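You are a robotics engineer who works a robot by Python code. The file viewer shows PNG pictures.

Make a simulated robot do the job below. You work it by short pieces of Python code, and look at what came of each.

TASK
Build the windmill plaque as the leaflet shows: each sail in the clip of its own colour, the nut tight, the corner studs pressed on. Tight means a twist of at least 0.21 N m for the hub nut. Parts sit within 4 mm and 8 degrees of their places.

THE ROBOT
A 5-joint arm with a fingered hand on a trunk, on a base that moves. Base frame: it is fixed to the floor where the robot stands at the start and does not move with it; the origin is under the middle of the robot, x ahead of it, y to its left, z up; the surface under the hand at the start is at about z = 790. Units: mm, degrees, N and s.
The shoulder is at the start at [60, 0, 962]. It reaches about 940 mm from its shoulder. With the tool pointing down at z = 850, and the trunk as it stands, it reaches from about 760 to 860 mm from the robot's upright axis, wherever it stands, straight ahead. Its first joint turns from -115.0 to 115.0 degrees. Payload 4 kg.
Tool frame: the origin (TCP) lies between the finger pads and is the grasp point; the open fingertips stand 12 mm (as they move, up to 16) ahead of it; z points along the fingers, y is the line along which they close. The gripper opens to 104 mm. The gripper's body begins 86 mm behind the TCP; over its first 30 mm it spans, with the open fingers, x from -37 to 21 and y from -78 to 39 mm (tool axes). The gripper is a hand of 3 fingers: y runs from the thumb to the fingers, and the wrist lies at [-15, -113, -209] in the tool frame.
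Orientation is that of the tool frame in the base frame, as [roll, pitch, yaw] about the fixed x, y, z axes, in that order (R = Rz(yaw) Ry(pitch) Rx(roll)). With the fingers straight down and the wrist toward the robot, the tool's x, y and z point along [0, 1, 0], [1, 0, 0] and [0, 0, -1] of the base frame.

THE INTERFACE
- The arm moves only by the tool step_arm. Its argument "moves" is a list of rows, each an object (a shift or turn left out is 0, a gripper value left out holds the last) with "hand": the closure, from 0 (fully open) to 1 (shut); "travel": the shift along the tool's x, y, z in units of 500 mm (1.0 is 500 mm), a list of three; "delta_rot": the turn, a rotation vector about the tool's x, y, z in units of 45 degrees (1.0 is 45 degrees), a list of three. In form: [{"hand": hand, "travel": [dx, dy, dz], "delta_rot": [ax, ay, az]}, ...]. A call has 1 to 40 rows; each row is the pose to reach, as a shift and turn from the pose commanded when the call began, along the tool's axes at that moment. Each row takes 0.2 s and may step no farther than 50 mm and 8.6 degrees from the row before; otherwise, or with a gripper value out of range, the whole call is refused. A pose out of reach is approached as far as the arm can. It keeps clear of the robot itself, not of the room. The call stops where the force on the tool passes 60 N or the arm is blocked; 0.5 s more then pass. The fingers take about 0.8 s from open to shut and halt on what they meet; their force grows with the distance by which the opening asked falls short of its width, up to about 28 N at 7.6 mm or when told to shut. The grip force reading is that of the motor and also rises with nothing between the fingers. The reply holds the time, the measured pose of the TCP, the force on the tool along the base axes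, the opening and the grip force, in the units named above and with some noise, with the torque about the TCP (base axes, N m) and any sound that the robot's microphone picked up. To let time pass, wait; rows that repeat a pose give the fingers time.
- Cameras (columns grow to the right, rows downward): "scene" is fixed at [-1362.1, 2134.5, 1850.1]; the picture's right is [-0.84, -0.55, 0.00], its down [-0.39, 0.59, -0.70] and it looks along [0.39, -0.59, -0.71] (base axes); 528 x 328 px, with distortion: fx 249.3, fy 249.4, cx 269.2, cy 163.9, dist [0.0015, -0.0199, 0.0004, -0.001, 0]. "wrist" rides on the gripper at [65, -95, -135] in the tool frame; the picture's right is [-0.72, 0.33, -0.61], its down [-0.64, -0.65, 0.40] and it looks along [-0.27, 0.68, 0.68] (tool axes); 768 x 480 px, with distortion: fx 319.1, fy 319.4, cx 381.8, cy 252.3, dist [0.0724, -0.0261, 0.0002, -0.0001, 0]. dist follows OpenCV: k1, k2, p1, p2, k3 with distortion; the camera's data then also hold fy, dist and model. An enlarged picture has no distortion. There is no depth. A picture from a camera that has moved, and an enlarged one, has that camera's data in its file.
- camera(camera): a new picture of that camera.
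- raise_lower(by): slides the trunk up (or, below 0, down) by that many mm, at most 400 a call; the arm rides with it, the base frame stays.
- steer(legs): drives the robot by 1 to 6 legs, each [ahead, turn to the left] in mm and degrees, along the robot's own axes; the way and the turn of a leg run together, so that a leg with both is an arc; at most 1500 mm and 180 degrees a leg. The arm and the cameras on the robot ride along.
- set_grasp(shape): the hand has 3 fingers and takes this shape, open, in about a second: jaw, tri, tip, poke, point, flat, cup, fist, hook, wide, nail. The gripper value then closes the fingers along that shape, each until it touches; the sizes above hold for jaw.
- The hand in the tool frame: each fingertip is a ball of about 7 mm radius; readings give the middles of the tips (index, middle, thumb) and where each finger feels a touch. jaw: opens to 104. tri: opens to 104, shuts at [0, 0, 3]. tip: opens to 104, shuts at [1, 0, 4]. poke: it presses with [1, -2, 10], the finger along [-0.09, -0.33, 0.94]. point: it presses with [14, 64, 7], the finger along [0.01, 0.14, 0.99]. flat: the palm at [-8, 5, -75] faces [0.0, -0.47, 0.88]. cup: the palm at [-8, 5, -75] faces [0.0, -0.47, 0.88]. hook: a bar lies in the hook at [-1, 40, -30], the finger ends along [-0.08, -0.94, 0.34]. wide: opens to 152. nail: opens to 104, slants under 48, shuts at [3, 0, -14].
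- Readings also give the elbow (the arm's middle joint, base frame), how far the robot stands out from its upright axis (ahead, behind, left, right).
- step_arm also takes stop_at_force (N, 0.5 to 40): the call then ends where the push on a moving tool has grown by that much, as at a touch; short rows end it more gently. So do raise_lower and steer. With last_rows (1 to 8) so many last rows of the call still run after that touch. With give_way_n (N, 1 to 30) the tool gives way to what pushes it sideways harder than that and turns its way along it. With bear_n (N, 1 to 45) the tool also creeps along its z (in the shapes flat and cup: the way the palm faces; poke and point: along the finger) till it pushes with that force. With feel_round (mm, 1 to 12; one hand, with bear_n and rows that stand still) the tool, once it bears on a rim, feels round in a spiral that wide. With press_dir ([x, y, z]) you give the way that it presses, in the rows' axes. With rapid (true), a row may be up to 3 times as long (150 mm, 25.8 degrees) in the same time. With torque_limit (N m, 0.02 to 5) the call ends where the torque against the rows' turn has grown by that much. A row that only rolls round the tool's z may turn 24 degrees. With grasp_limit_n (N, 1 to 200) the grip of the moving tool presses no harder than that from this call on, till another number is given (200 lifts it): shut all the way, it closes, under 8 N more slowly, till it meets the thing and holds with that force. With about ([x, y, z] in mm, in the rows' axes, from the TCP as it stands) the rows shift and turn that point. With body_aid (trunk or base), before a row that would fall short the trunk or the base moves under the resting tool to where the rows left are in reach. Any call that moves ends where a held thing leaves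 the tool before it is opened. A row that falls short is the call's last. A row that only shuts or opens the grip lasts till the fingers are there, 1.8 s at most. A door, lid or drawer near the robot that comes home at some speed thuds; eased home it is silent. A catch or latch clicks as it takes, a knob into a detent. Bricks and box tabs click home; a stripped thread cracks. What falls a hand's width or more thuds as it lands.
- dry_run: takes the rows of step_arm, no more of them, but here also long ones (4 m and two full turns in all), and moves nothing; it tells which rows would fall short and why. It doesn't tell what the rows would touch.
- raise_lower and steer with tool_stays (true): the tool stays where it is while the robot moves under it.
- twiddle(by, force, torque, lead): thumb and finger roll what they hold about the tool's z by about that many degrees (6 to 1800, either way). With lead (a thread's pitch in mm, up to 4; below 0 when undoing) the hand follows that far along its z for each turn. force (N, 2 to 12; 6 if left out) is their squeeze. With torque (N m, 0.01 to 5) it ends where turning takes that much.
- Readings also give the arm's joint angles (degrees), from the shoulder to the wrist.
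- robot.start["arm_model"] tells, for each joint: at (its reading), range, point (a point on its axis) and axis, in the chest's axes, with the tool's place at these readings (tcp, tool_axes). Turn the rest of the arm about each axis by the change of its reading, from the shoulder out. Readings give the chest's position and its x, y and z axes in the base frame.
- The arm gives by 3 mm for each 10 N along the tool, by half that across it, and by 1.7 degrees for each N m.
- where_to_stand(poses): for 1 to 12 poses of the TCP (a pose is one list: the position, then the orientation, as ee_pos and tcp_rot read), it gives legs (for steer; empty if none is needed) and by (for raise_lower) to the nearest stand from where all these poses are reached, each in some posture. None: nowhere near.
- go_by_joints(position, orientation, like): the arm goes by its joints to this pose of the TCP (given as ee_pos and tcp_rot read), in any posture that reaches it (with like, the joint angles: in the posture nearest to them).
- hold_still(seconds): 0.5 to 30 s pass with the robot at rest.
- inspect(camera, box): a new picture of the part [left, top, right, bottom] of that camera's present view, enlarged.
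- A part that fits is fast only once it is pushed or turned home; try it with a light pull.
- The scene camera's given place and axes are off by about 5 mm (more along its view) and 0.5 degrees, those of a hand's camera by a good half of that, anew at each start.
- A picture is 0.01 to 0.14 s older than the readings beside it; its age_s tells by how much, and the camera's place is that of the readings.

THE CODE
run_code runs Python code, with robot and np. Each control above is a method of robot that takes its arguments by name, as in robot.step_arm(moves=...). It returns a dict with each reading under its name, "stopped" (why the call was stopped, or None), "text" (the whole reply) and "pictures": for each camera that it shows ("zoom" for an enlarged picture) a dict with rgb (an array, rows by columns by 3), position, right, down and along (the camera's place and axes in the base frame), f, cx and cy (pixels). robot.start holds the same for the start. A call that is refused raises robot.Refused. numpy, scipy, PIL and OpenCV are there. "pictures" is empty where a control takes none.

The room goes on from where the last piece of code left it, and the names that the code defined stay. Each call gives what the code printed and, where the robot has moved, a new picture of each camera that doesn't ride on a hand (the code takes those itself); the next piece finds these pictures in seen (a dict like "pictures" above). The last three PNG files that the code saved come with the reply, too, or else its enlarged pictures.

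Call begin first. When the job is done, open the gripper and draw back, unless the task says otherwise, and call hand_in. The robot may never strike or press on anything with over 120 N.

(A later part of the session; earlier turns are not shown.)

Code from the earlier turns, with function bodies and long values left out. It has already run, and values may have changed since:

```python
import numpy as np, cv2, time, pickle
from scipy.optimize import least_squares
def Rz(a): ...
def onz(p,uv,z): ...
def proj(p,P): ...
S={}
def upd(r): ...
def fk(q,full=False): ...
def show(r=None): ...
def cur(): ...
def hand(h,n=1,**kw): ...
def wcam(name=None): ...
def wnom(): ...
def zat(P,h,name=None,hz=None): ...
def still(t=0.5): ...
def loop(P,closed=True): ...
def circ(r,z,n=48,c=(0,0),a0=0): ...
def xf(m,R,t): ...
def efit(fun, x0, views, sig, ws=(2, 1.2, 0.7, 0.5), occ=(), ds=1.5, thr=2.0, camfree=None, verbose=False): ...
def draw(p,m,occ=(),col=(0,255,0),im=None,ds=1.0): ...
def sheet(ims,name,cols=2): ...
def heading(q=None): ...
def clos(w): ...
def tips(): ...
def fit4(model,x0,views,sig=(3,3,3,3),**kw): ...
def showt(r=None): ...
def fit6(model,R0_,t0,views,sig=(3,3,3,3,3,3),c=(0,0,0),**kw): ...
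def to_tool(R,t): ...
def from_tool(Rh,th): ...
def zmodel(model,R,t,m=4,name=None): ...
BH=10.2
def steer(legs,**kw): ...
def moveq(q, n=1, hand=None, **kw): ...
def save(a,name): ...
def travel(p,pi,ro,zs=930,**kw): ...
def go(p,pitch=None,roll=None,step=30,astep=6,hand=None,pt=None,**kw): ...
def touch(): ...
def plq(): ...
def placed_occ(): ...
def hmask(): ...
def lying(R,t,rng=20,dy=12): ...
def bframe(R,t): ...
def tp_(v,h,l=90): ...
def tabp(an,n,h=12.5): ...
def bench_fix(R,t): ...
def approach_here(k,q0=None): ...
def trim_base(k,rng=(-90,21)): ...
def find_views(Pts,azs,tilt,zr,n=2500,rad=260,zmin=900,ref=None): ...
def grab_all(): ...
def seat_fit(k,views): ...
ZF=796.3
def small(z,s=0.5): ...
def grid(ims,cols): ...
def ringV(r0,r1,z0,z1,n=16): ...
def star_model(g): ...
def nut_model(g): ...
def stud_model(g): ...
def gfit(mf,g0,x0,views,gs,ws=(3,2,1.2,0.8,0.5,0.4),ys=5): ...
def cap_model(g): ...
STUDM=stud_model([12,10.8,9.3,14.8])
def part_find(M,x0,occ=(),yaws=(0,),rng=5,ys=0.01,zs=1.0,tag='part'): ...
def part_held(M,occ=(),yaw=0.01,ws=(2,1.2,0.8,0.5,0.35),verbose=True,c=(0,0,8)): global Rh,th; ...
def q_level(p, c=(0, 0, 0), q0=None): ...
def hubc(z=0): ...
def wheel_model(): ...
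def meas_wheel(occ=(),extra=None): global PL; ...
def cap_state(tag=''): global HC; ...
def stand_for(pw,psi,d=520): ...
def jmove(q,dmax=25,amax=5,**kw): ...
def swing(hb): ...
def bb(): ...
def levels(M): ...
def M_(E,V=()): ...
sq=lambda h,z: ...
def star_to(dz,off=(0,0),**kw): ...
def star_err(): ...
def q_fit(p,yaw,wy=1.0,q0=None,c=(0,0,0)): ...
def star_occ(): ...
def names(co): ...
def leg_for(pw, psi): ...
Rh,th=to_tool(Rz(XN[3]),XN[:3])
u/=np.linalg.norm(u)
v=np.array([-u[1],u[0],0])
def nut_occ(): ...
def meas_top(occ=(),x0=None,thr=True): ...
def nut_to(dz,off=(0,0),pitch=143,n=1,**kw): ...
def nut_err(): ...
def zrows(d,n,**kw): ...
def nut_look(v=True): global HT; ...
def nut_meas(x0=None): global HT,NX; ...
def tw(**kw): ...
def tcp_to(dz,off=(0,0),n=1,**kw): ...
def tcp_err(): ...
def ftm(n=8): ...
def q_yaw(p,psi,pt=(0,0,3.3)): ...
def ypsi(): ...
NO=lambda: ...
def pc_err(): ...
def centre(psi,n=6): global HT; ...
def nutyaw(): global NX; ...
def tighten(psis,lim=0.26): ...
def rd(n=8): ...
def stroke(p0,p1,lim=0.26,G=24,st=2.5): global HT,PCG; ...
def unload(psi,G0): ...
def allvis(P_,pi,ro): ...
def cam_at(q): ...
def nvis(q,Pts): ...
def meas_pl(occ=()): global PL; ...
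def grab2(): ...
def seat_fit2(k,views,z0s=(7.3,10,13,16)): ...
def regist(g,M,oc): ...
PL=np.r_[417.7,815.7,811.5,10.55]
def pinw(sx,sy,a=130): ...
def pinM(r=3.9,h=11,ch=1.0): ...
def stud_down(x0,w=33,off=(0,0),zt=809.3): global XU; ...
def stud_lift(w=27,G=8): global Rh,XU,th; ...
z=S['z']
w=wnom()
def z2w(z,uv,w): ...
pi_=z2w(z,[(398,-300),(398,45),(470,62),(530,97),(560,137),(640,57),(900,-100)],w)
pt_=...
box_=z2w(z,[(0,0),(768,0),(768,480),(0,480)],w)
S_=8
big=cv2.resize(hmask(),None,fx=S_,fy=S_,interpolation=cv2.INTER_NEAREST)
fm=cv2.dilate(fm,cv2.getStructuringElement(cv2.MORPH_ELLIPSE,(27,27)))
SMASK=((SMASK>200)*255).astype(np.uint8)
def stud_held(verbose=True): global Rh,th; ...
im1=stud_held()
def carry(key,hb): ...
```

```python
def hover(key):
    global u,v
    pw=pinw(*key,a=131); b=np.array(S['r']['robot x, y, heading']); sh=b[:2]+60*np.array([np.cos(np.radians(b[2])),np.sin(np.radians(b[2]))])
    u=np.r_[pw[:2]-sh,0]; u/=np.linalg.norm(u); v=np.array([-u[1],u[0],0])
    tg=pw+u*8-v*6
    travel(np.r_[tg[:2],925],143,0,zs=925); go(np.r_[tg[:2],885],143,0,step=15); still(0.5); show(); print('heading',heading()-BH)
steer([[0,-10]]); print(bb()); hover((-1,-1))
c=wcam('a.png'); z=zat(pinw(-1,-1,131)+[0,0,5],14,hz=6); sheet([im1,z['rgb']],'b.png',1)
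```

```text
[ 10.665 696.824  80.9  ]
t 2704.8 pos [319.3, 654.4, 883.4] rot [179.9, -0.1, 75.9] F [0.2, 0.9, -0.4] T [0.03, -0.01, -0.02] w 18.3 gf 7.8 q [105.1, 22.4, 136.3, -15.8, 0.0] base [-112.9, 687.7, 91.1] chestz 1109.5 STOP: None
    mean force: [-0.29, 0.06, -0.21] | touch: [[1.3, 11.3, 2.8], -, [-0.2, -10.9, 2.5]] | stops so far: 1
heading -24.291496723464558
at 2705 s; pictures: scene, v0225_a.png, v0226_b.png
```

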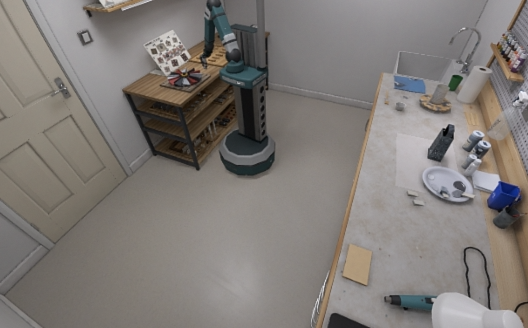

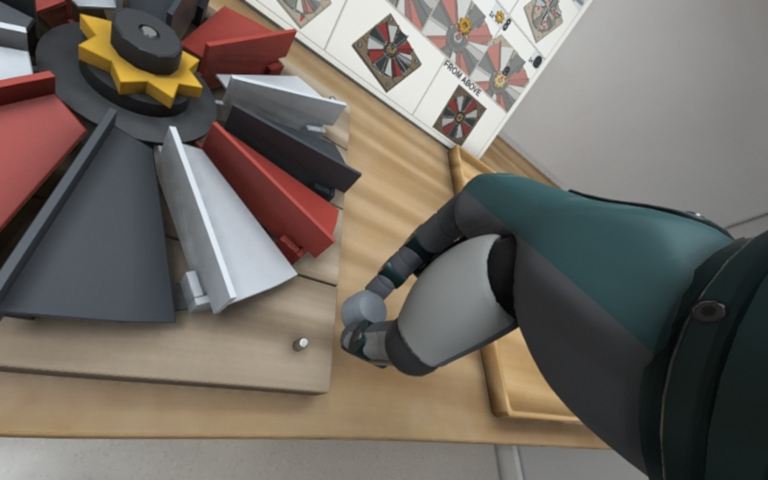

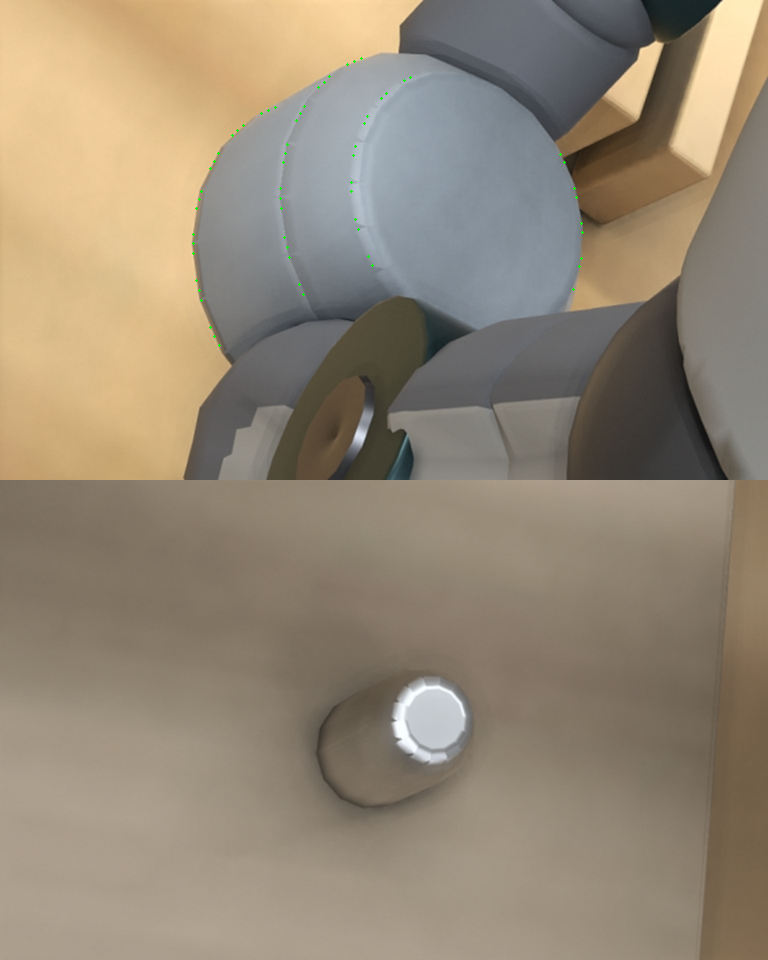

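```python
def stud_occ():
    R,t=from_tool(Rh,th); return [np.vstack([circ(12.4,0,16),circ(12.4,11,16),circ(9.8,15.2,16)])@R.T+t]
def pinM(r=3.5,h=10,r2=2.0):
    return M_(np.vstack([loop(circ(r,0,20)),loop(circ(r2,h,20))]),[np.vstack([circ(r-0.1,0,20),circ(r-0.1,h-4,20),circ(r2-0.05,h-0.05,20)])])
i=meas_pl(stud_occ()); print(PL,i['in'],i['n']); Rp,tp=plq()
z=zat(pinw(-1,-1,131)+[0,0,5],12,hz=6); z['mask']=hmask()
best=None
for h0 in (9,10,11,12):
  for a0 in (130.5,131.3,132):
    x,j=efit(lambda x: xf(pinM(*x[2:]),Rp,Rp@[x[0],x[1],0]+tp),[-a0,-a0,3.5,h0,2.0],[z],[1.5,1.5,0.4,2,0.4],ws=(1.0,0.6,0.4,0.25),ds=0.4)
    if best is None or j['in']>best[1]['in']: best=(x,j)
x,j=best; print(x,j['in'],j['n'])
sheet([draw(z,xf(pinM(*x[2:]),Rp,Rp@[x[0],x[1],0]+tp),ds=0.5)]+i['f']()[:3],'a.png',2)
```

```text
[417.24  814.511 811.422  10.455] 0.67 607
[-131.067 -131.337    3.818   10.3      2.166] 0.95 53
at 2705 s; pictures: v0227_a.png
```

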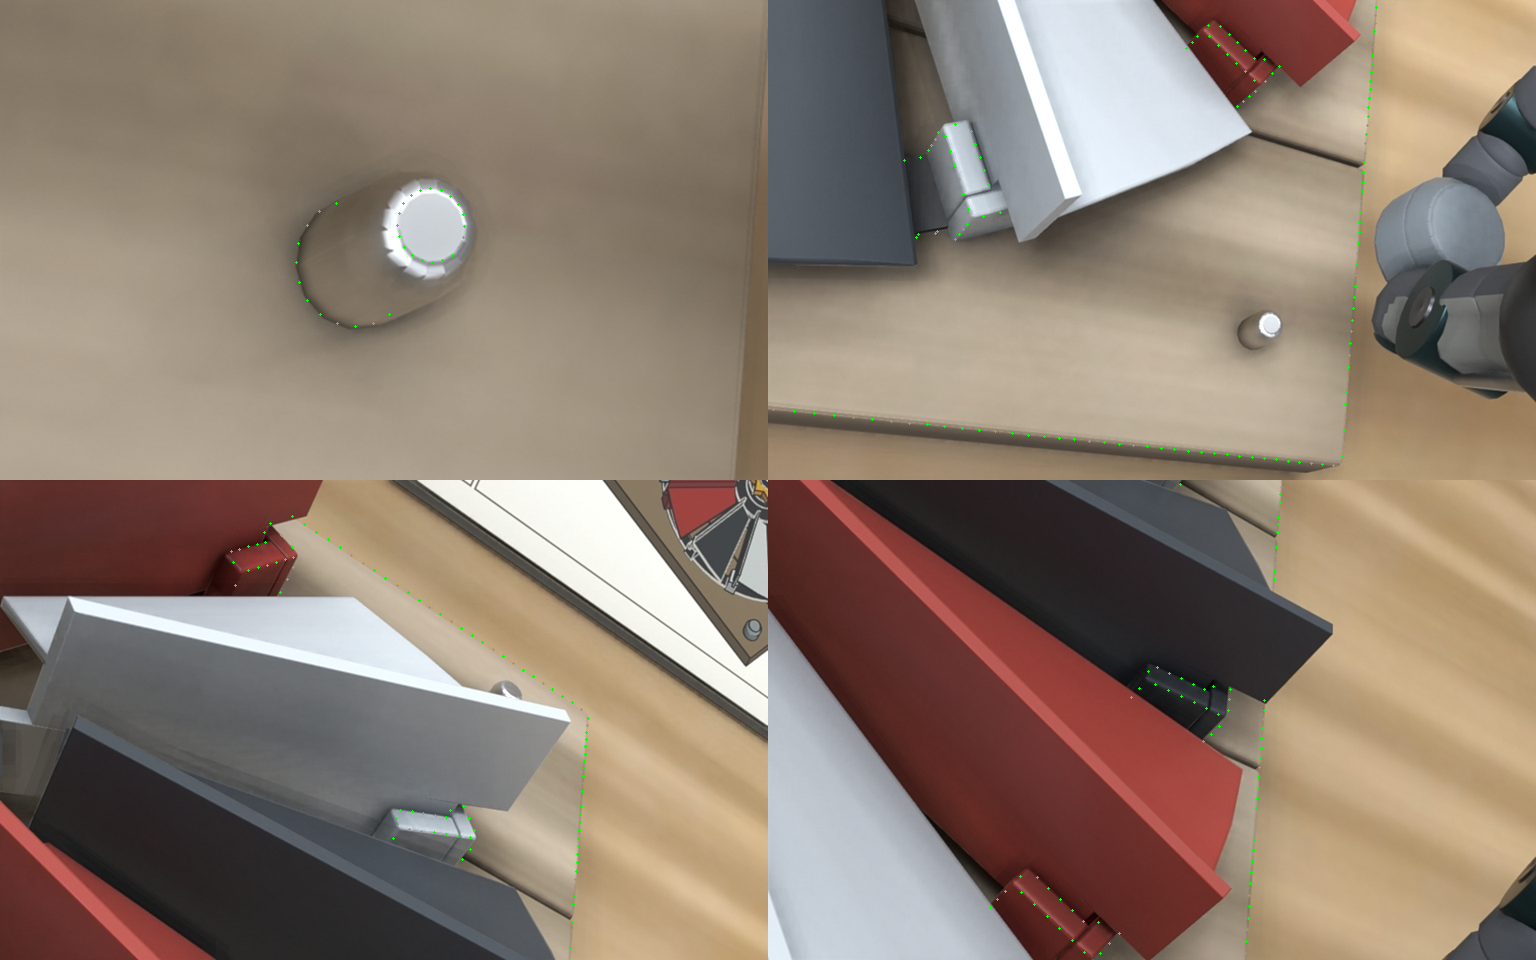

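```python
PINM=pinM(3.8,10.3,2.17); PINL={k_:np.array([131.2*k_[0],131.2*k_[1],0.]) for k_ in [(1,1),(-1,1),(-1,-1),(1,-1)]}
def pinp(key):
    Rp,tp=plq(); return Rp@PINL[key]+tp
def meas_pin(key):
    i=meas_pl(stud_occ()); Rp,tp=plq(); z=zat(pinp(key)+[0,0,5],12,hz=6); z['mask']=SMASK; best=None
    for d in [(0,0),(0.8,0),(-0.8,0),(0,0.8),(0,-0.8)]:
        x,j=efit(lambda x: xf(PINM,Rp,Rp@[x[0],x[1],0]+tp),PINL[key][:2]+d,[z],[1.5,1.5],ws=(1.0,0.6,0.4,0.25),ds=0.4,occ=stud_occ())
        if best is None or j['in']>best[1]['in']: best=(x,j)
    x,j=best; print('plaque',PL,i['in'],i['n'],'pin',x,j['in'],j['n'])
    if j['in']>0.75 and j['n']>25: PINL[key]=np.r_[x,0]
    return draw(z,xf(PINM,Rp,pinp(key)),stud_occ(),ds=0.5)
def stud_to(key,dz,n=1,off=(0,0),**kw):
    p=pinp(key)+[off[0],off[1],dz]
    q=least_squares(lambda q:np.r_[fk(q)[0]+fk(q)[1]@th-p,fk(q)[1][:2,2]*57.3],S['q']).x; return moveq(q,n=n,**kw)
def stud_err(key):
    R,t=from_tool(Rh,th); return t-pinp(key)
key=(-1,-1); PINL[key]=np.r_[x[:2],0]
stud_held(); stud_to(key,45,n=3,stop_at_force=3); stud_to(key,31,n=3,stop_at_force=3); still(0.5); show()
im1=stud_held(); im2=meas_pin(key); print(stud_err(key)); c=wcam('a.png'); sheet([im1,im2],'b.png',1)
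```

```text
held th [ 0.266  0.47  11.028] tilt [-0.01   0.047] in 0.98 127 w 18.3 7.8 F [0.2, 0.9, -0.4]
t 2707.7 pos [311.8, 661.6, 855.1] rot [-179.7, 0.1, 76.6] F [-0.4, -0.2, -0.2] T [-0.01, -0.02, -0.04] w 18.3 gf 8.1 q [104.5, 27.1, 137.0, -20.9, 0.1] base [-112.9, 687.7, 91.1] chestz 1109.5 STOP: None
    mean force: [-0.13, 0.23, 0.18] | touch: [[0.8, 11.4, 3.0], -, [-1.2, -10.6, 2.3]] | stops so far: 1
held th [ 0.059  1.02  11.448] tilt [-0.141  0.266] in 0.98 131 w 18.3 8.1 F [-0.4, -0.2, -0.2]
plaque [417.211 814.807 810.946  10.484] 0.71 523 pin [-131.064 -131.355] 0.95 42
[ 0.475 -1.126 31.813]
at 2708 s; pictures: scene, v0228_a.png, v0229_b.png
```

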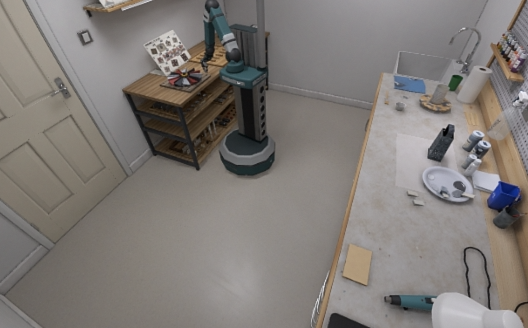

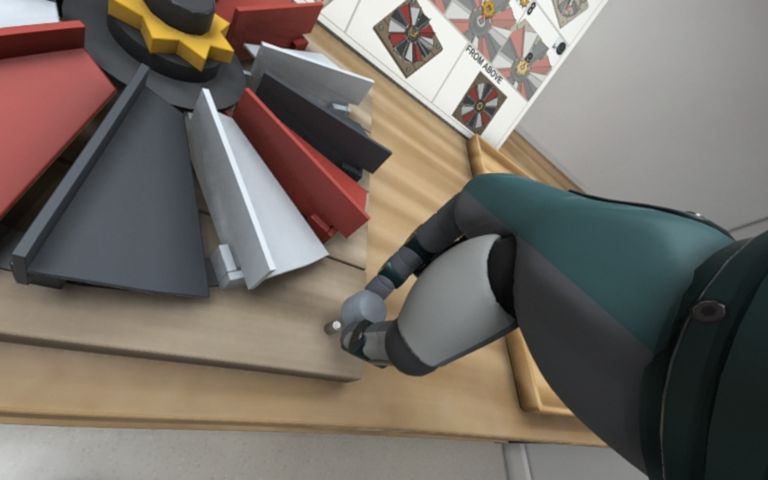

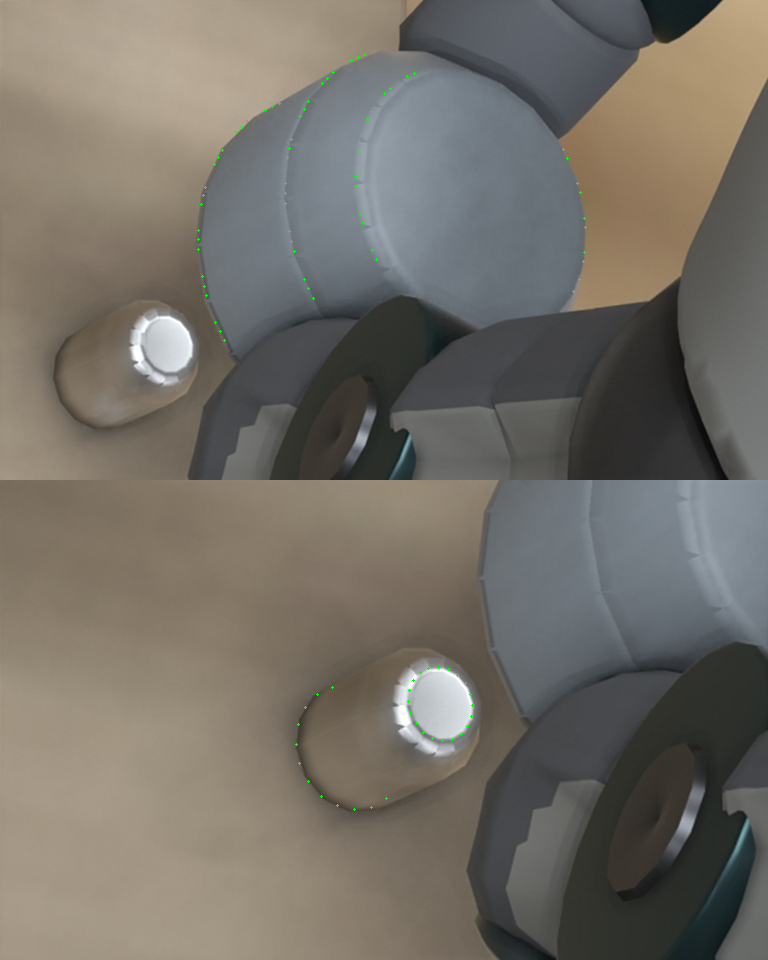

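```python
def stud_servo(key):
    stud_to(key,18,n=3,stop_at_force=3)
    for it in range(6):
        stud_to(key,12.6 if it%2==0 else 14.8,n=1); still(0.5)
        im=stud_held(False); i=meas_pl(stud_occ()); e=stud_err(key); print(it,e,th,i['in'],S['r']['mean force'],touch())
        if np.hypot(e[0],e[1])<0.6 and e[2]<14.5: break
    return im
def stud_in(key):
    for k_ in range(3):
        e=stud_err(key); d=min(e[2]-0.5,5.0)
        if d<1: break
        r=zrows(d,5,stop_at_force=3); still(0.5); show()
        im=stud_held(); i=meas_pl(stud_occ()); print('err',stud_err(key))
        if r['stopped']: print(r['stopped']); break
    return im
im1=stud_servo(key); im2=stud_in(key); sheet([im1,im2],'b.png',1)
```

```text
0 [-1.607  0.566 12.508] [ 0.271  0.51  11.084] 0.77 [0.05, 0.05, 0.35] ['touch: [[1.1, 11.6, 3.3], -, [-0.4, -11.0, 2.2]]']
1 [ 0.183  0.486 14.971] [ 0.316  0.415 10.944] 0.73 [-0.04, 0.09, -0.28] ['touch: [[1.4, 10.8, 3.1], -, [-1.0, -11.0, 2.6]]']
2 [ 0.112  0.479 12.889] [ 0.339  0.341 10.873] 0.73 [0.32, 0.13, -0.08] ['touch: [[0.9, 12.3, 3.2], -, [-0.6, -11.1, 2.4]]']
t 2714.4 pos [312.3, 662.9, 829.7] rot [-179.8, -0.1, 76.5] F [0.2, 0.6, 0.4] T [0.02, 0.0, 0.0] w 18.3 gf 7.5 q [104.3, 31.9, 136.2, -24.9, 0.2] base [-112.9, 687.7, 91.1] chestz 1109.5 STOP: None
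    mean force: [0.27, -0.42, 0.07] | touch: [[0.8, 11.2, 2.5], -, [-1.2, -10.9, 2.0]] | stops so far: 1
held th [-0.198  0.345 10.731] tilt [1.224 2.964] in 0.99 128 w 18.3 7.5 F [0.2, 0.6, 0.4]
err [0.093 0.276 7.253]
t 2716.2 pos [312.3, 662.2, 825.3] rot [-179.8, -0.1, 76.5] F [0.4, -0.3, -0.5] T [0.01, 0.01, 0.01] w 18.3 gf 7.6 q [104.3, 32.7, 136.0, -25.5, 0.2] base [-112.9, 687.7, 91.1] chestz 1109.5 STOP: None
    mean force: [-0.01, -0.26, 0.23] | touch: [[0.6, 11.7, 3.5], -, [-1.7, -11.1, 1.6]] | stops so far: 1
held th [ 0.032  0.32  10.627] tilt [1.13  1.648] in 1.0 128 w 18.3 7.6 F [0.4, -0.3, -0.5]
err [0.114 0.185 3.389]
t 2718.0 pos [311.0, 662.2, 822.0] rot [-179.9, -0.1, 76.5] F [0.0, -0.4, 1.9] T [-0.03, 0.0, -0.01] w 18.3 gf 7.8 q [104.3, 33.3, 135.9, -26.0, 0.2] base [-112.9, 687.7, 91.1] chestz 1109.5 STOP: None
    mean force: [-0.26, -0.96, 0.76] | touch: [[1.0, 13.3, 3.8], -, [-1.3, -10.8, 2.7]] | stops so far: 1
held th [-0.122  0.096 10.406] tilt [1.828 1.947] in 0.98 125 w 18.3 7.8 F [0.0, -0.4, 1.9]
err [-0.298  0.205  0.778]
at 2718 s; pictures: scene, v0230_b.png
```

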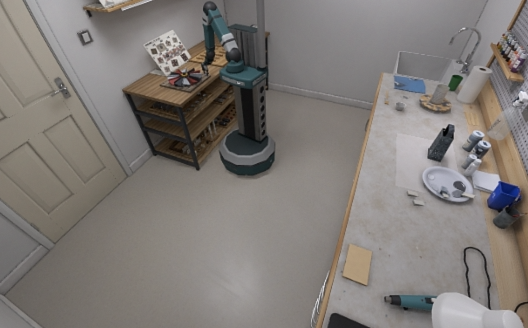

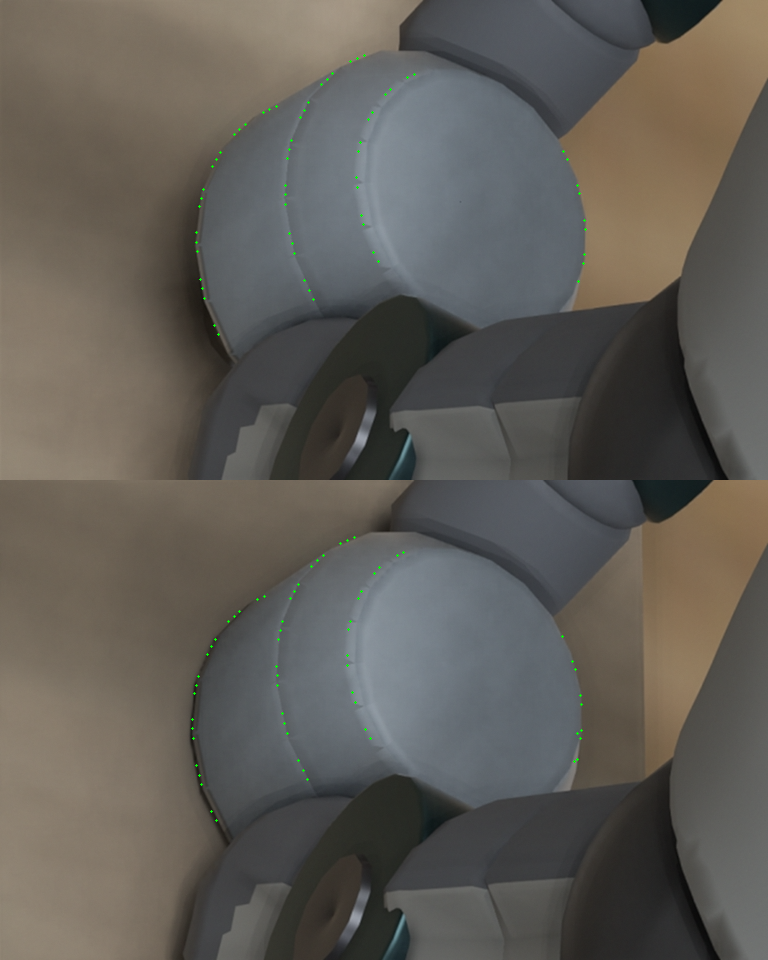

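```python
def snd(r): return [l for l in r['text'].split('\n') if not l.split(':')[0] in ('time_s','ee_pos','tcp_rot','contact_force','mean force','ft_torque','width','gripper_force','shape','fingertips','joint angles','elbow','trunk travel left (down, up)','robot x, y, heading','stands out','chest position','chest axes','stops so far',"joints allow a turn about the tool's z of")]
def stud_seat(key,ims=None):
    # the stud's pose on its pin, seen with the hand off it
    Rp,tp=plq(); t=pinp(key); z=zmodel(STUDM,np.eye(3),t,m=6); z['mask']=hmask(); best=None
    for dz in (0,1.5):
        x,i=fit4(STUDM,np.r_[t+[0,0,dz],0],[z],sig=(0.3,0.3,3,0.01),ws=(1.5,0.8,0.5,0.35),ds=0.5,occ=placed_occ())
        if best is None or i['in']>best[1]['in']: best=(x,i)
    x,i=best; print('stud',key,'off',x[:3]-t,i['in'],i['n']); return draw(z,xf(STUDM,np.eye(3),x[:3]),ds=1.0)
r=hand(clos(32),3); print(snd(r))
P,R=cur(); go(P+[0,0,10],143,0,step=4,stop_at_force=4); go(P+[0,0,32],143,0,step=8)
go(P+[0,0,40]+u*10-v*8,143,0,step=8); still(0.5)
i=meas_pl(); im1=stud_seat(key)
hand(clos(14),2,grasp_limit_n=200); showt()
TH=np.array(S['r']['fingertips'][2]); top=pinp(key)+[0,0,15]
for dz in (22,14): go(top+[0,0,dz]+u*2.5-v*2.5,150,0,pt=TH,step=8,stop_at_force=3)
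still(0.5); showt(); print(tips()[[0,2]]-top)
z=zat(top,24,hz=10); sheet([im1,z['rgb']],'a.png',1)
```

```text
['touch: [[3.0, 27.5, 12.5], -, -]']
stud (-1, -1) off [-0.193 -0.321 -0.905] 0.98 284
t 2724.6 pos [320.6, 652.4, 861.5] rot [-179.9, 0.1, 75.8] F [-0.3, 0.2, 0.5] T [0.01, -0.02, -0.02] w 15.0 gf 0.1 q [105.3, 26.4, 135.5, -18.8, -0.1] base [-112.9, 687.7, 91.1] chestz 1109.5 STOP: None
    mean force: [0.06, 0.1, 0.05] | joints allow a turn about the tool's z of: [0.0, 0.0] | stops so far: 1
    tips [[0.8, 12.7, 3.7], [-8.7, -4.4, -46.8], [0.5, -14.9, 2.7]]
t 2727.0 pos [329.9, 655.4, 842.3] rot [-173.2, -0.1, 76.2] F [0.2, -0.2, 0.5] T [0.0, 0.0, 0.01] w 14.9 gf 0.0 q [104.7, 30.8, 128.8, -9.7, 0.1] base [-112.9, 687.7, 91.1] chestz 1109.5 STOP: None
    mean force: [-0.19, 0.41, -0.43] | stops so far: 1
    tips [[0.8, 12.7, 3.7], [-8.7, -4.4, -46.8], [0.5, -14.9, 2.7]]
[[28.46  -8.686  9.527]
 [ 1.893 -2.484 13.841]]
at 2727 s; pictures: scene, v0231_a.png
```

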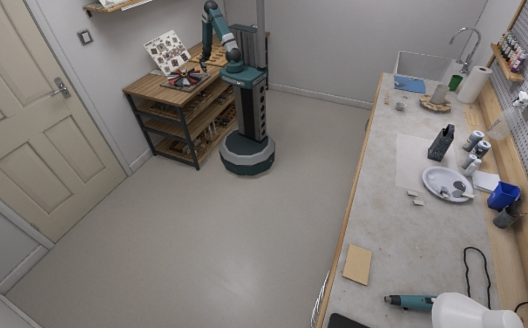

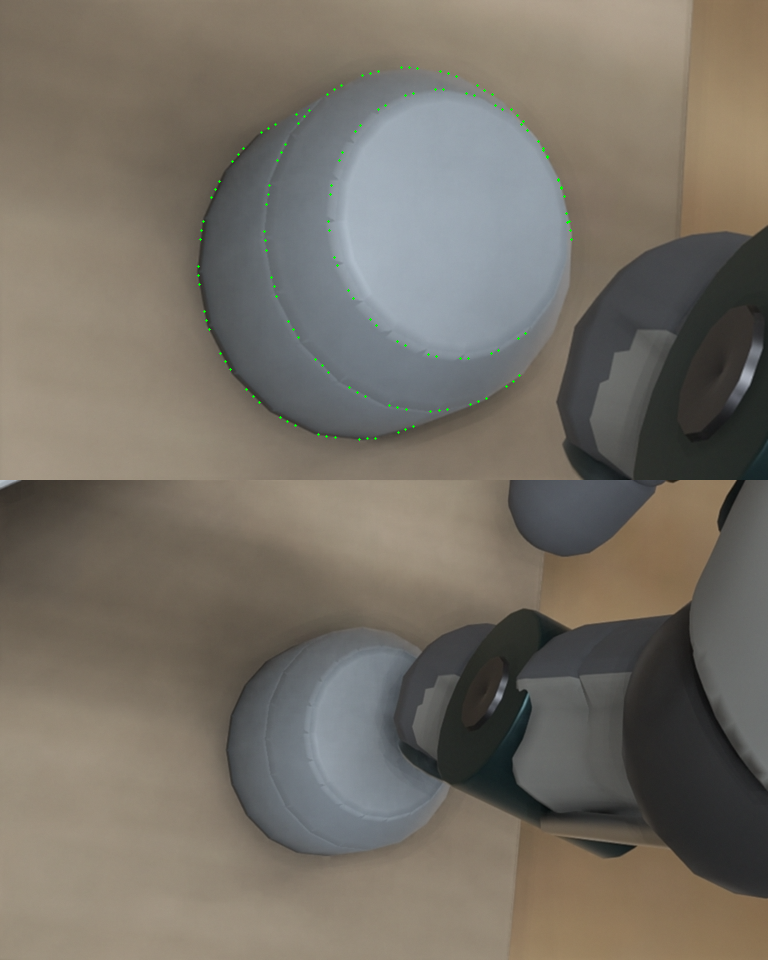

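```python
def vrows(d,n,**kw):
    R=cur()[1]; dd=R.T@np.array([0,0,-d])
    return upd(robot.step_arm(moves=[{'travel':list(dd*(i+1)/n/500),'delta_rot':[0,0,0]} for i in range(n)],**kw))
def press(Fmax=25):
    r=vrows(9,6,stop_at_force=3); print(r['contact_force'],snd(r),tips()[2]-top)
    for k_ in range(9):
        r=vrows(1.5,2); s1=snd(r); r=upd(robot.hold_still(seconds=0.5)); F=np.array(r['mean force'])
        print(k_,F,r['ee_pos'],r['fingertips'][2],s1,[l for l in snd(r) if not l.startswith('touch')])
        if F[2]>Fmax or np.hypot(*F[:2])>8: break
press(22); z=zat(top,24,'a.png',hz=10)
```

```text
[-0.4, -0.1, 1.7] ['touch: [-, -, [3.3, -18.3, 11.8]]', 'heard: snap', "stopped in row 5: the force on the tool changed by as much as was asked; the commanded pose now lies on the row's line, as far along as the tool got"] [ 3.244 -2.831 10.375]
0 [-0.39  0.    2.8 ] [329.7, 655.6, 837.0] [0.5, -14.9, 2.7] ['touch: [-, -, [4.0, -17.3, 11.9]]'] []
1 [-0.92  0.17  5.41] [329.8, 655.7, 837.0] [0.5, -14.9, 2.7] ['touch: [-, -, [2.9, -17.5, 12.1]]'] []
2 [-1.    0.91 10.31] [331.4, 655.4, 837.7] [-0.4, -15.4, 2.7] ['touch: [-, -, [2.9, -19.2, 12.1]]'] []
3 [-1.61  1.25 16.13] [331.7, 655.3, 837.8] [0.3, -15.4, 2.7] ['touch: [-, -, [3.7, -18.5, 12.5]]'] []
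4 [-2.14  0.46 18.21] [331.1, 656.0, 837.3] [0.1, -14.9, 2.2] ['touch: [-, -, [2.9, -18.1, 12.4]]'] []
5 [-1.99  0.15 21.31] [331.2, 655.8, 837.5] [0.1, -14.9, 2.2] ['touch: [-, -, [3.2, -18.3, 12.0]]'] []
6 [-2.77  0.04 26.06] [331.8, 655.8, 837.5] [0.8, -15.9, 2.5] ['touch: [-, -, [3.8, -19.5, 11.8]]'] []
at 2736 s; pictures: scene, v0232_a.png
```

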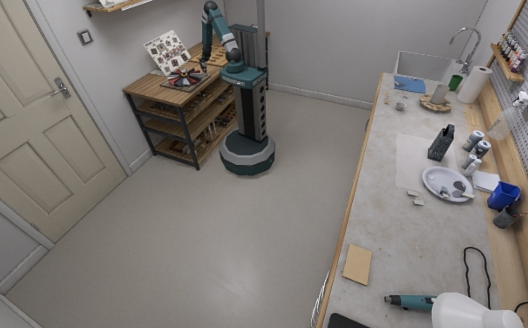

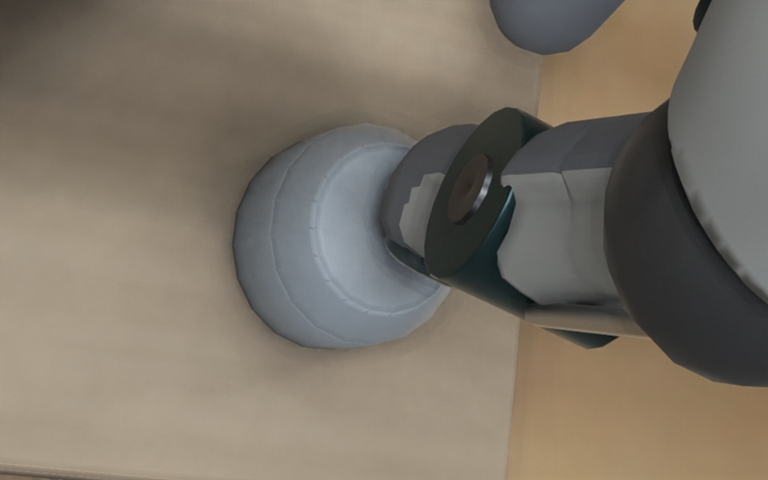

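```python
r=vrows(-14,5); print(snd(r)); P,R=cur(); go(P+[0,0,14],143,0,step=8)
def pull_test(key):
    hand(clos(33),2,grasp_limit_n=200); p=pinp(key)
    go(p+[0,0,40],143,0,step=8); still(0.5); i=meas_pl(); p=pinp(key)
    for zz in (24,18,13.2): r=go(p+[0,0,zz],143,0,step=4,stop_at_force=3)
    still(0.5); i=meas_pl(); P,R=cur(); print('in tool',R.T@(pinp(key)-P),touch())
    hand(clos(27),2); hand(1.0,3,grasp_limit_n=6); still(0.6); F0=np.array(S['r']['mean force']); print('F0',F0,touch()); z0=S['r']['ee_pos'][2]
    for k_ in range(4):
        r=vrows(-1.2,2); s1=snd(r); still(0.8); F=np.array(S['r']['mean force']); print(F,round(S['r']['ee_pos'][2]-z0,1),s1)
        if F[2]<-2.2: break
    r=hand(clos(33),3); print(snd(r)); P,R=cur(); go(P+[0,0,10],143,0,step=4,stop_at_force=4); go(P+[0,0,32],143,0,step=8)
    go(P+[0,0,40]+u*10-v*8,143,0,step=8); still(0.5); i=meas_pl(); return stud_seat(key)
save(pull_test(key),'a.png')
```

```text
[]
in tool [-0.505 -0.79  13.34 ] []
F0 [-0.58 -0.01  0.11] ['touch: [[-0.4, 11.8, 4.0], -, [-0.3, -10.4, 4.2]]']
[-0.25 -0.2  -0.88] 0.5 ['touch: [[0.0, 12.1, 4.3], -, [0.1, -11.0, 5.1]]']
[-0.18 -0.13  0.72] 3.6 ['touch: [[-0.2, 11.0, 6.5], -, [0.5, -11.1, 6.1]]']
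[ 0.05 -0.3   0.4 ] 3.6 ['touch: [[0.1, 10.9, 5.5], -, [0.6, -11.2, 6.1]]']
[-0.42 -0.47  0.13] 4.9 ['touch: [[0.1, 9.6, 6.1], -, [0.6, -9.7, 6.3]]']
[]
stud (-1, -1) off [ 0.009 -0.235 -0.257] 0.98 312
at 2758 s; pictures: scene, v0233_a.png
```

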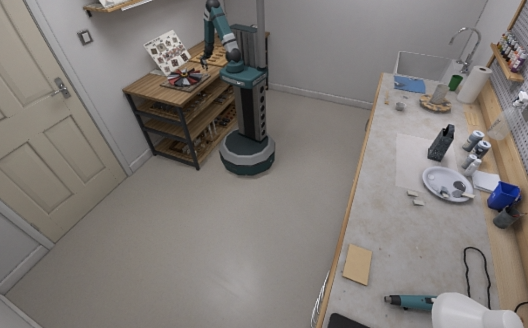

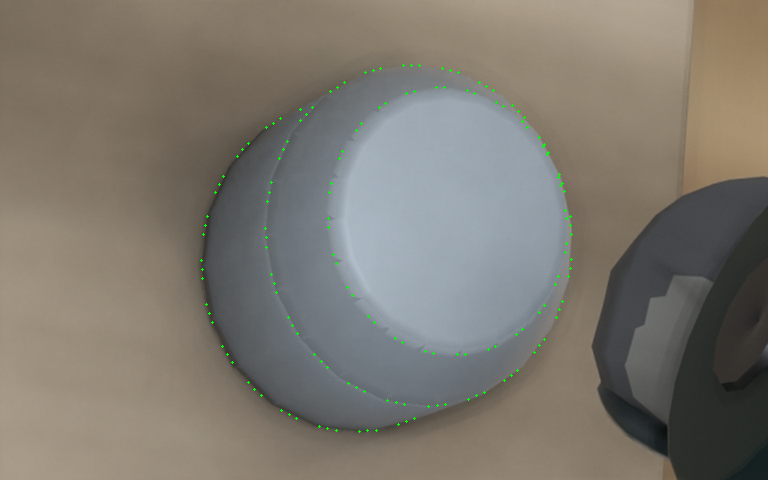

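```python
def fetch_pose(pw,hb=0):
    P,R=cur(); go([P[0],P[1],930],143,0,step=20)
    b=bb()
    if abs(b[2]-90)>1.5:
        if heading()-BH>10: swing(0)
        steer([[0,90-b[2]]])
    swing(max(hb,-15))
    P,R=cur(); sh=np.array(S['r']['robot x, y, heading'][:2])+60*np.array([np.cos(np.radians(bb()[2]+BH)),np.sin(np.radians(bb()[2]+BH))]); d=P[:2]-sh
    go(np.r_[sh+d/np.linalg.norm(d)*470,930],143,0,step=25)
    s_,d_=leg_for(pw,BH+hb); print('leg',s_,d_); steer([[s_,0]]); print(bb())
    for i in range(2): go([pw[0]+10,pw[1],885],143,0,step=20)
    still(0.5); show(); print('heading',heading()-BH)
fetch_pose([437,160]); c=wcam('a.png')
```

```text
leg -678.2202478565911 446.3388533464594
[11.754  8.858 90.1  ]
t 2770.2 pos [447.5, 158.3, 886.4] rot [-180.0, 0.2, 99.6] F [-1.2, -0.2, 0.7] T [0.0, 0.0, -0.03] w 35.2 gf 0.1 q [90.6, 23.4, 133.2, -13.6, -0.1] base [9.9, 10.9, 100.3] chestz 1109.0 STOP: None
    mean force: [-0.12, 0.38, -0.04] | stops so far: 1
heading -0.6745225591213106
at 2770 s; pictures: scene, v0234_a.png
```

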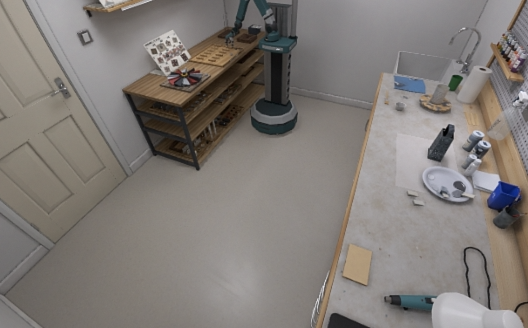

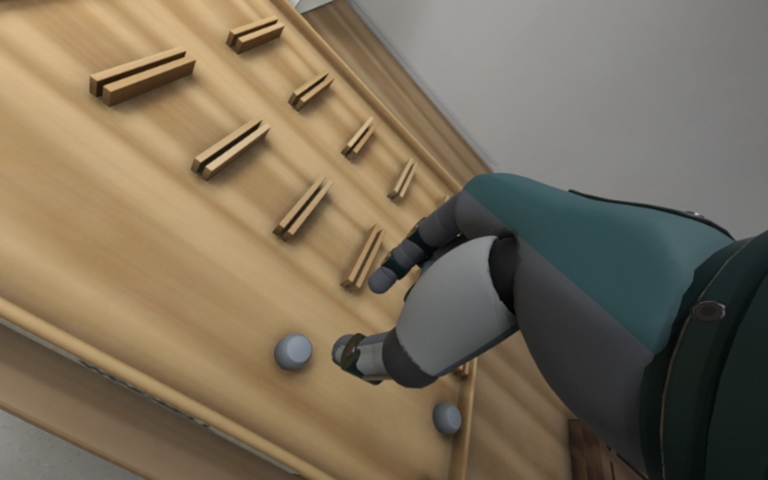

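```python
p_=onz(c,(293,352),ZF+10); print(p_)
im1=stud_down(p_[:2]); P,R=cur(); e=R.T@(XU[:3]-P)
if abs(e[0])<1.3 and abs(e[1])<2.5 and e[2]<13.3:
    im2=stud_lift(); im2=stud_held(); sheet([im1,im2],'a.png',1)
else: save(im1,'a.png')
```

```text
[437.109 161.408 806.3  ]
part [440.287 159.897 796.305   0.   ] 0.96 120
part [439.791 160.47  796.356   0.   ] 0.95 105
t 2776.9 pos [439.0, 158.4, 808.5] rot [179.9, 0.3, 100.1] F [-0.1, 0.9, 0.2] T [0.0, -0.01, -0.03] w 35.2 gf 0.1 q [90.4, 36.7, 132.5, -26.2, -0.5] base [9.9, 11.0, 100.3] chestz 1109.0 STOP: None
    joints allow a turn about the tool's z of: [0.0, 0.0] | stops so far: 1
    tips [[0.7, 22.6, 3.8], [-9.4, -3.2, -46.9], [1.1, -24.9, 2.9]]
part [438.788 160.028 795.856   0.   ] 0.97 117
in tool [ 0.455  0.183 12.259] []
t 2779.8 pos [438.6, 158.8, 810.2] rot [-180.0, 0.2, 100.0] F [-0.1, -0.1, 1.3] T [0.02, 0.0, -0.01] w 23.3 gf 7.7 q [90.4, 36.6, 132.5, -26.1, -0.3] base [9.9, 11.0, 100.3] chestz 1109.0 STOP: None
    mean force: [0.09, -0.03, 0.63] | touch: [[-0.3, 11.3, 3.7], -, [0.1, -11.8, 3.1]] | joints allow a turn about the tool's z of: [0.0, 0.0] | stops so far: 1
    tips [[-0.8, 16.2, 3.0], [-9.0, -1.8, -57.7], [-0.8, -17.6, 1.8]]
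part [438.507 159.761 796.156   0.   ] 0.88 65
['touch: [[0.6, 11.5, 2.7], -, [-0.3, -12.1, 3.7]]']
held shift [ 0.228 -0.116 -0.218] rpy [ 0.305 -1.354] -0.4 in 0.8 61 w 23.1 8.5 F [0.3, 0.2, -0.8]
[-0.073 -0.07  12.842]
held th [-0.162  0.405 12.901] tilt [-5.165 -0.783] in 0.91 163 w 23.1 8.5 F [0.3, 0.2, -0.8]
at 2782 s; pictures: scene, v0235_a.png
```

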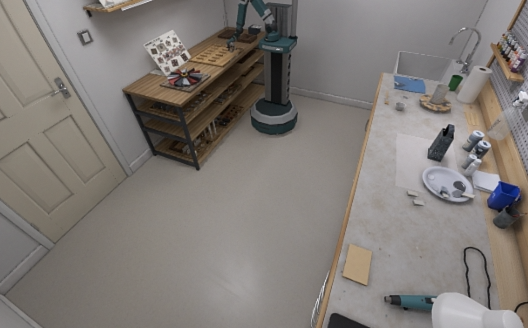

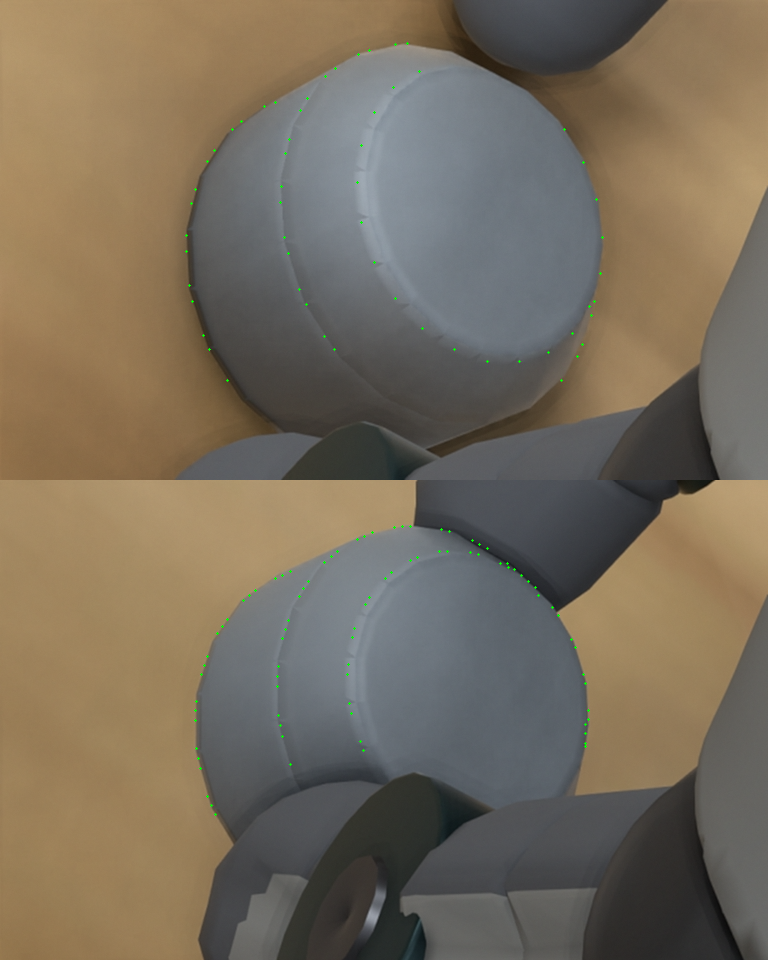

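```python
P,R=cur(); go([P[0],P[1],816],143,0,step=8); r=vrows(8,6,stop_at_force=1.5); show()
hand(clos(33),3); P,R=cur()
def settle(x0):
    global XU
    XU,im=part_find(STUDM,x0,rng=3,ys=0.01)
    for it in range(5):
        go(np.r_[XU[:2],XU[2]+14.5],143,0,step=4); go(np.r_[XU[:2],XU[2]+11.3],143,0,step=4); still(0.5)
        XU,im=part_find(STUDM,XU,rng=2,ys=0.01); P,R=cur(); e=R.T@(XU[:3]-P); print('in tool',e,S['r']['mean force'],touch())
        if abs(e[0])<0.9 and abs(e[1])<1.8 and e[2]<12.1: break
    return im
im1=settle([P[0],P[1],ZF,0])
im2=stud_lift(); im2=stud_held(); sheet([im1,im2],'a.png',1)
```

```text
t 2784.6 pos [437.8, 159.3, 809.7] rot [-180.0, 0.0, 99.7] F [1.0, -0.3, 1.4] T [-0.01, 0.02, -0.03] w 23.1 gf 8.0 q [90.5, 36.5, 132.6, -26.1, 0.0] base [9.9, 11.0, 100.3] chestz 1109.0 STOP: stopped in row 6: the force on the tool changed by as much as was asked; the commanded pose now lies on the row's line, as far along as the tool got
    touch: [[0.3, 10.9, 3.4], -, [0.8, -11.8, 3.6]] | joints allow a turn about the tool's z of: [0.0, 0.0] | stops so far: 1 | stopped in row 6: the force on the tool changed by as much as was asked; the commanded pose now lies on the row's line, as far along as the tool got
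part [439.489 159.12  796.281   0.   ] 0.96 122
part [438.278 159.053 796.159   0.   ] 0.95 103
in tool [-0.764  0.13  11.332] [-0.08, -0.06, 1.49] ['touch: [-, -, [4.1, -28.0, 12.2]]']
t 2791.4 pos [438.1, 158.5, 808.7] rot [179.9, -0.1, 99.8] F [0.5, -0.2, 1.2] T [0.0, 0.0, 0.05] w 17.5 gf 7.5 q [90.4, 36.8, 132.6, -26.5, 0.1] base [9.9, 11.0, 100.3] chestz 1109.0 STOP: None
    mean force: [0.03, -0.19, 1.16] | touch: [[0.7, 13.3, 3.8], -, [-0.3, -11.0, 2.5]] | joints allow a turn about the tool's z of: [0.0, 0.0] | stops so far: 1
    tips [[1.3, 16.1, 3.3], [-8.3, -3.2, -58.0], [0.1, -15.6, 3.2]]
part [439.055 159.266 796.102   0.   ] 0.98 51
['touch: [[-0.6, 11.5, 2.3], -, [-0.1, -11.2, 2.1]]']
held shift [-0.17   0.071  0.151] rpy [0.145 0.513] 0.0 in 1.0 51 w 17.5 7.8 F [-0.3, 0.4, 0.1]
[-0.586  0.392 11.437]
held th [-0.489  0.17  11.246] tilt [ 0.73  -0.341] in 0.92 121 w 17.5 7.8 F [-0.3, 0.4, 0.1]
at 2793 s; pictures: scene, v0236_a.png
```

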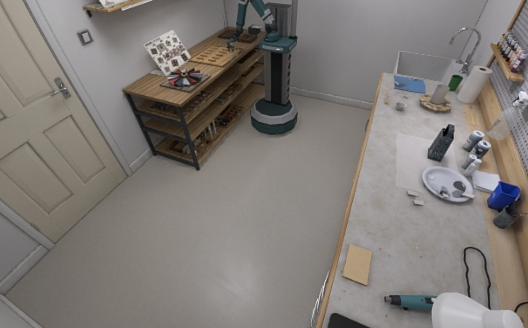

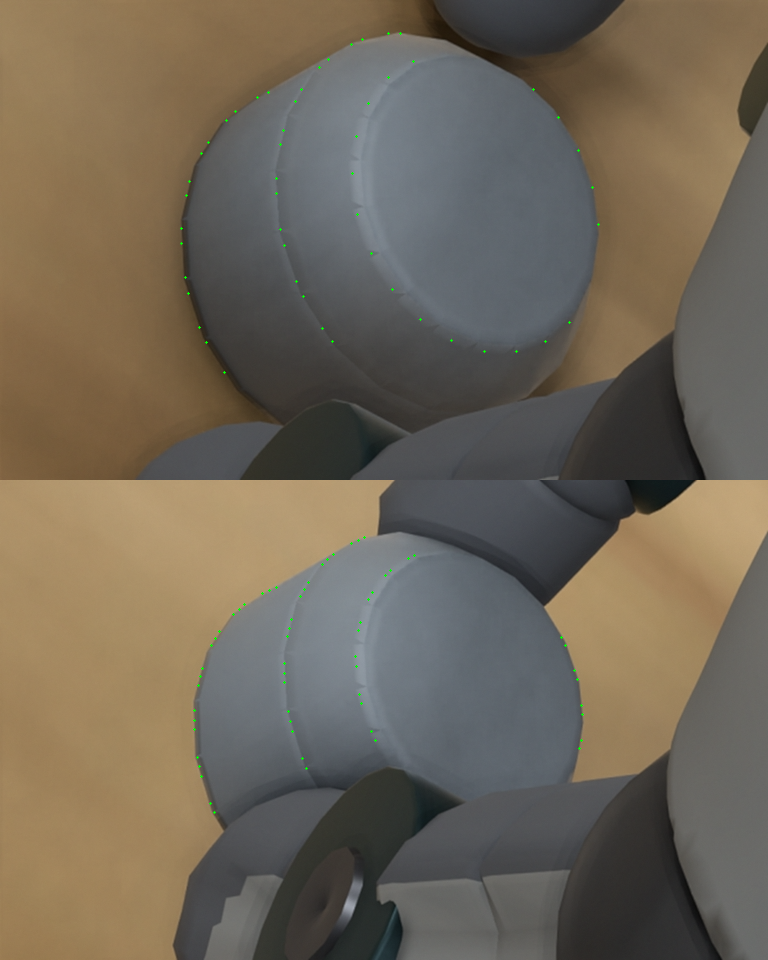

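```python
def carry(key,hb):
    P,R=cur(); go([P[0],P[1],925],143,0,step=20)
    pw=pinw(*key,a=131); s_,d_=leg_for(pw,BH+hb); print('leg',s_,d_); steer([[s_,0]]); print(bb(),touch())
def approach(key):
    stud_held(); im=meas_pin(key); im=meas_pin(key)
    stud_to(key,52,n=3,stop_at_force=3); stud_to(key,31,n=4,stop_at_force=3); still(0.5); show()
    im1=stud_held(); im2=meas_pin(key); print(stud_err(key)); c=wcam('a.png'); sheet([im1,im2],'b.png',1)
key=(1,-1); carry(key,22); hover(key); approach(key)
```

```text
leg 255.1971941841157 729.5019690694637
[  7.43 260.4   89.8 ] ['touch: [[0.4, 12.2, 3.2], -, [1.3, -11.4, 1.7]]']
t 2800.2 pos [580.8, 708.8, 884.5] rot [179.4, 0.0, 120.7] F [-0.6, -0.3, -0.9] T [0.0, -0.03, 0.02] w 17.0 gf 7.8 q [69.4, 58.0, 65.5, 19.1, 0.0] base [-38.7, 257.4, 100.1] chestz 1109.9 STOP: None
    mean force: [-0.13, 0.34, -0.02] | touch: [[0.4, 12.2, 2.7], -, [0.0, -11.0, 1.8]] | stops so far: 1
heading 20.560327357262313
held th [-0.885  0.099 10.976] tilt [0.189 0.319] in 0.98 125 w 17.0 7.8 F [-0.6, -0.3, -0.9]
plaque [418.374 815.228 811.251  10.408] 0.72 255 pin [ 131.854 -131.199] 0.96 44
plaque [418.261 815.176 811.4    10.406] 0.75 254 pin [ 131.914 -131.154] 0.96 44
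t 2803.1 pos [571.2, 711.4, 853.7] rot [179.9, 0.0, 121.1] F [0.6, -0.3, 0.7] T [0.02, -0.02, -0.05] w 17.4 gf 8.2 q [68.9, 60.1, 67.1, 15.7, 0.1] base [-38.7, 257.4, 100.1] chestz 1109.9 STOP: None
    mean force: [-0.15, 0.08, 0.2] | touch: [[0.1, 12.2, 3.1], -, [0.5, -11.0, 2.0]] | stops so far: 1
held th [-0.378  0.028 10.952] tilt [1.05  0.251] in 1.0 123 w 17.4 8.2 F [0.6, -0.3, 0.7]
plaque [418.016 815.56  810.163  10.59 ] 0.66 144 pin [ 131.773 -131.882] 0.9 35
[-0.919  0.449 31.827]
at 2803 s; pictures: scene, v0237_a.png, v0238_b.png
```

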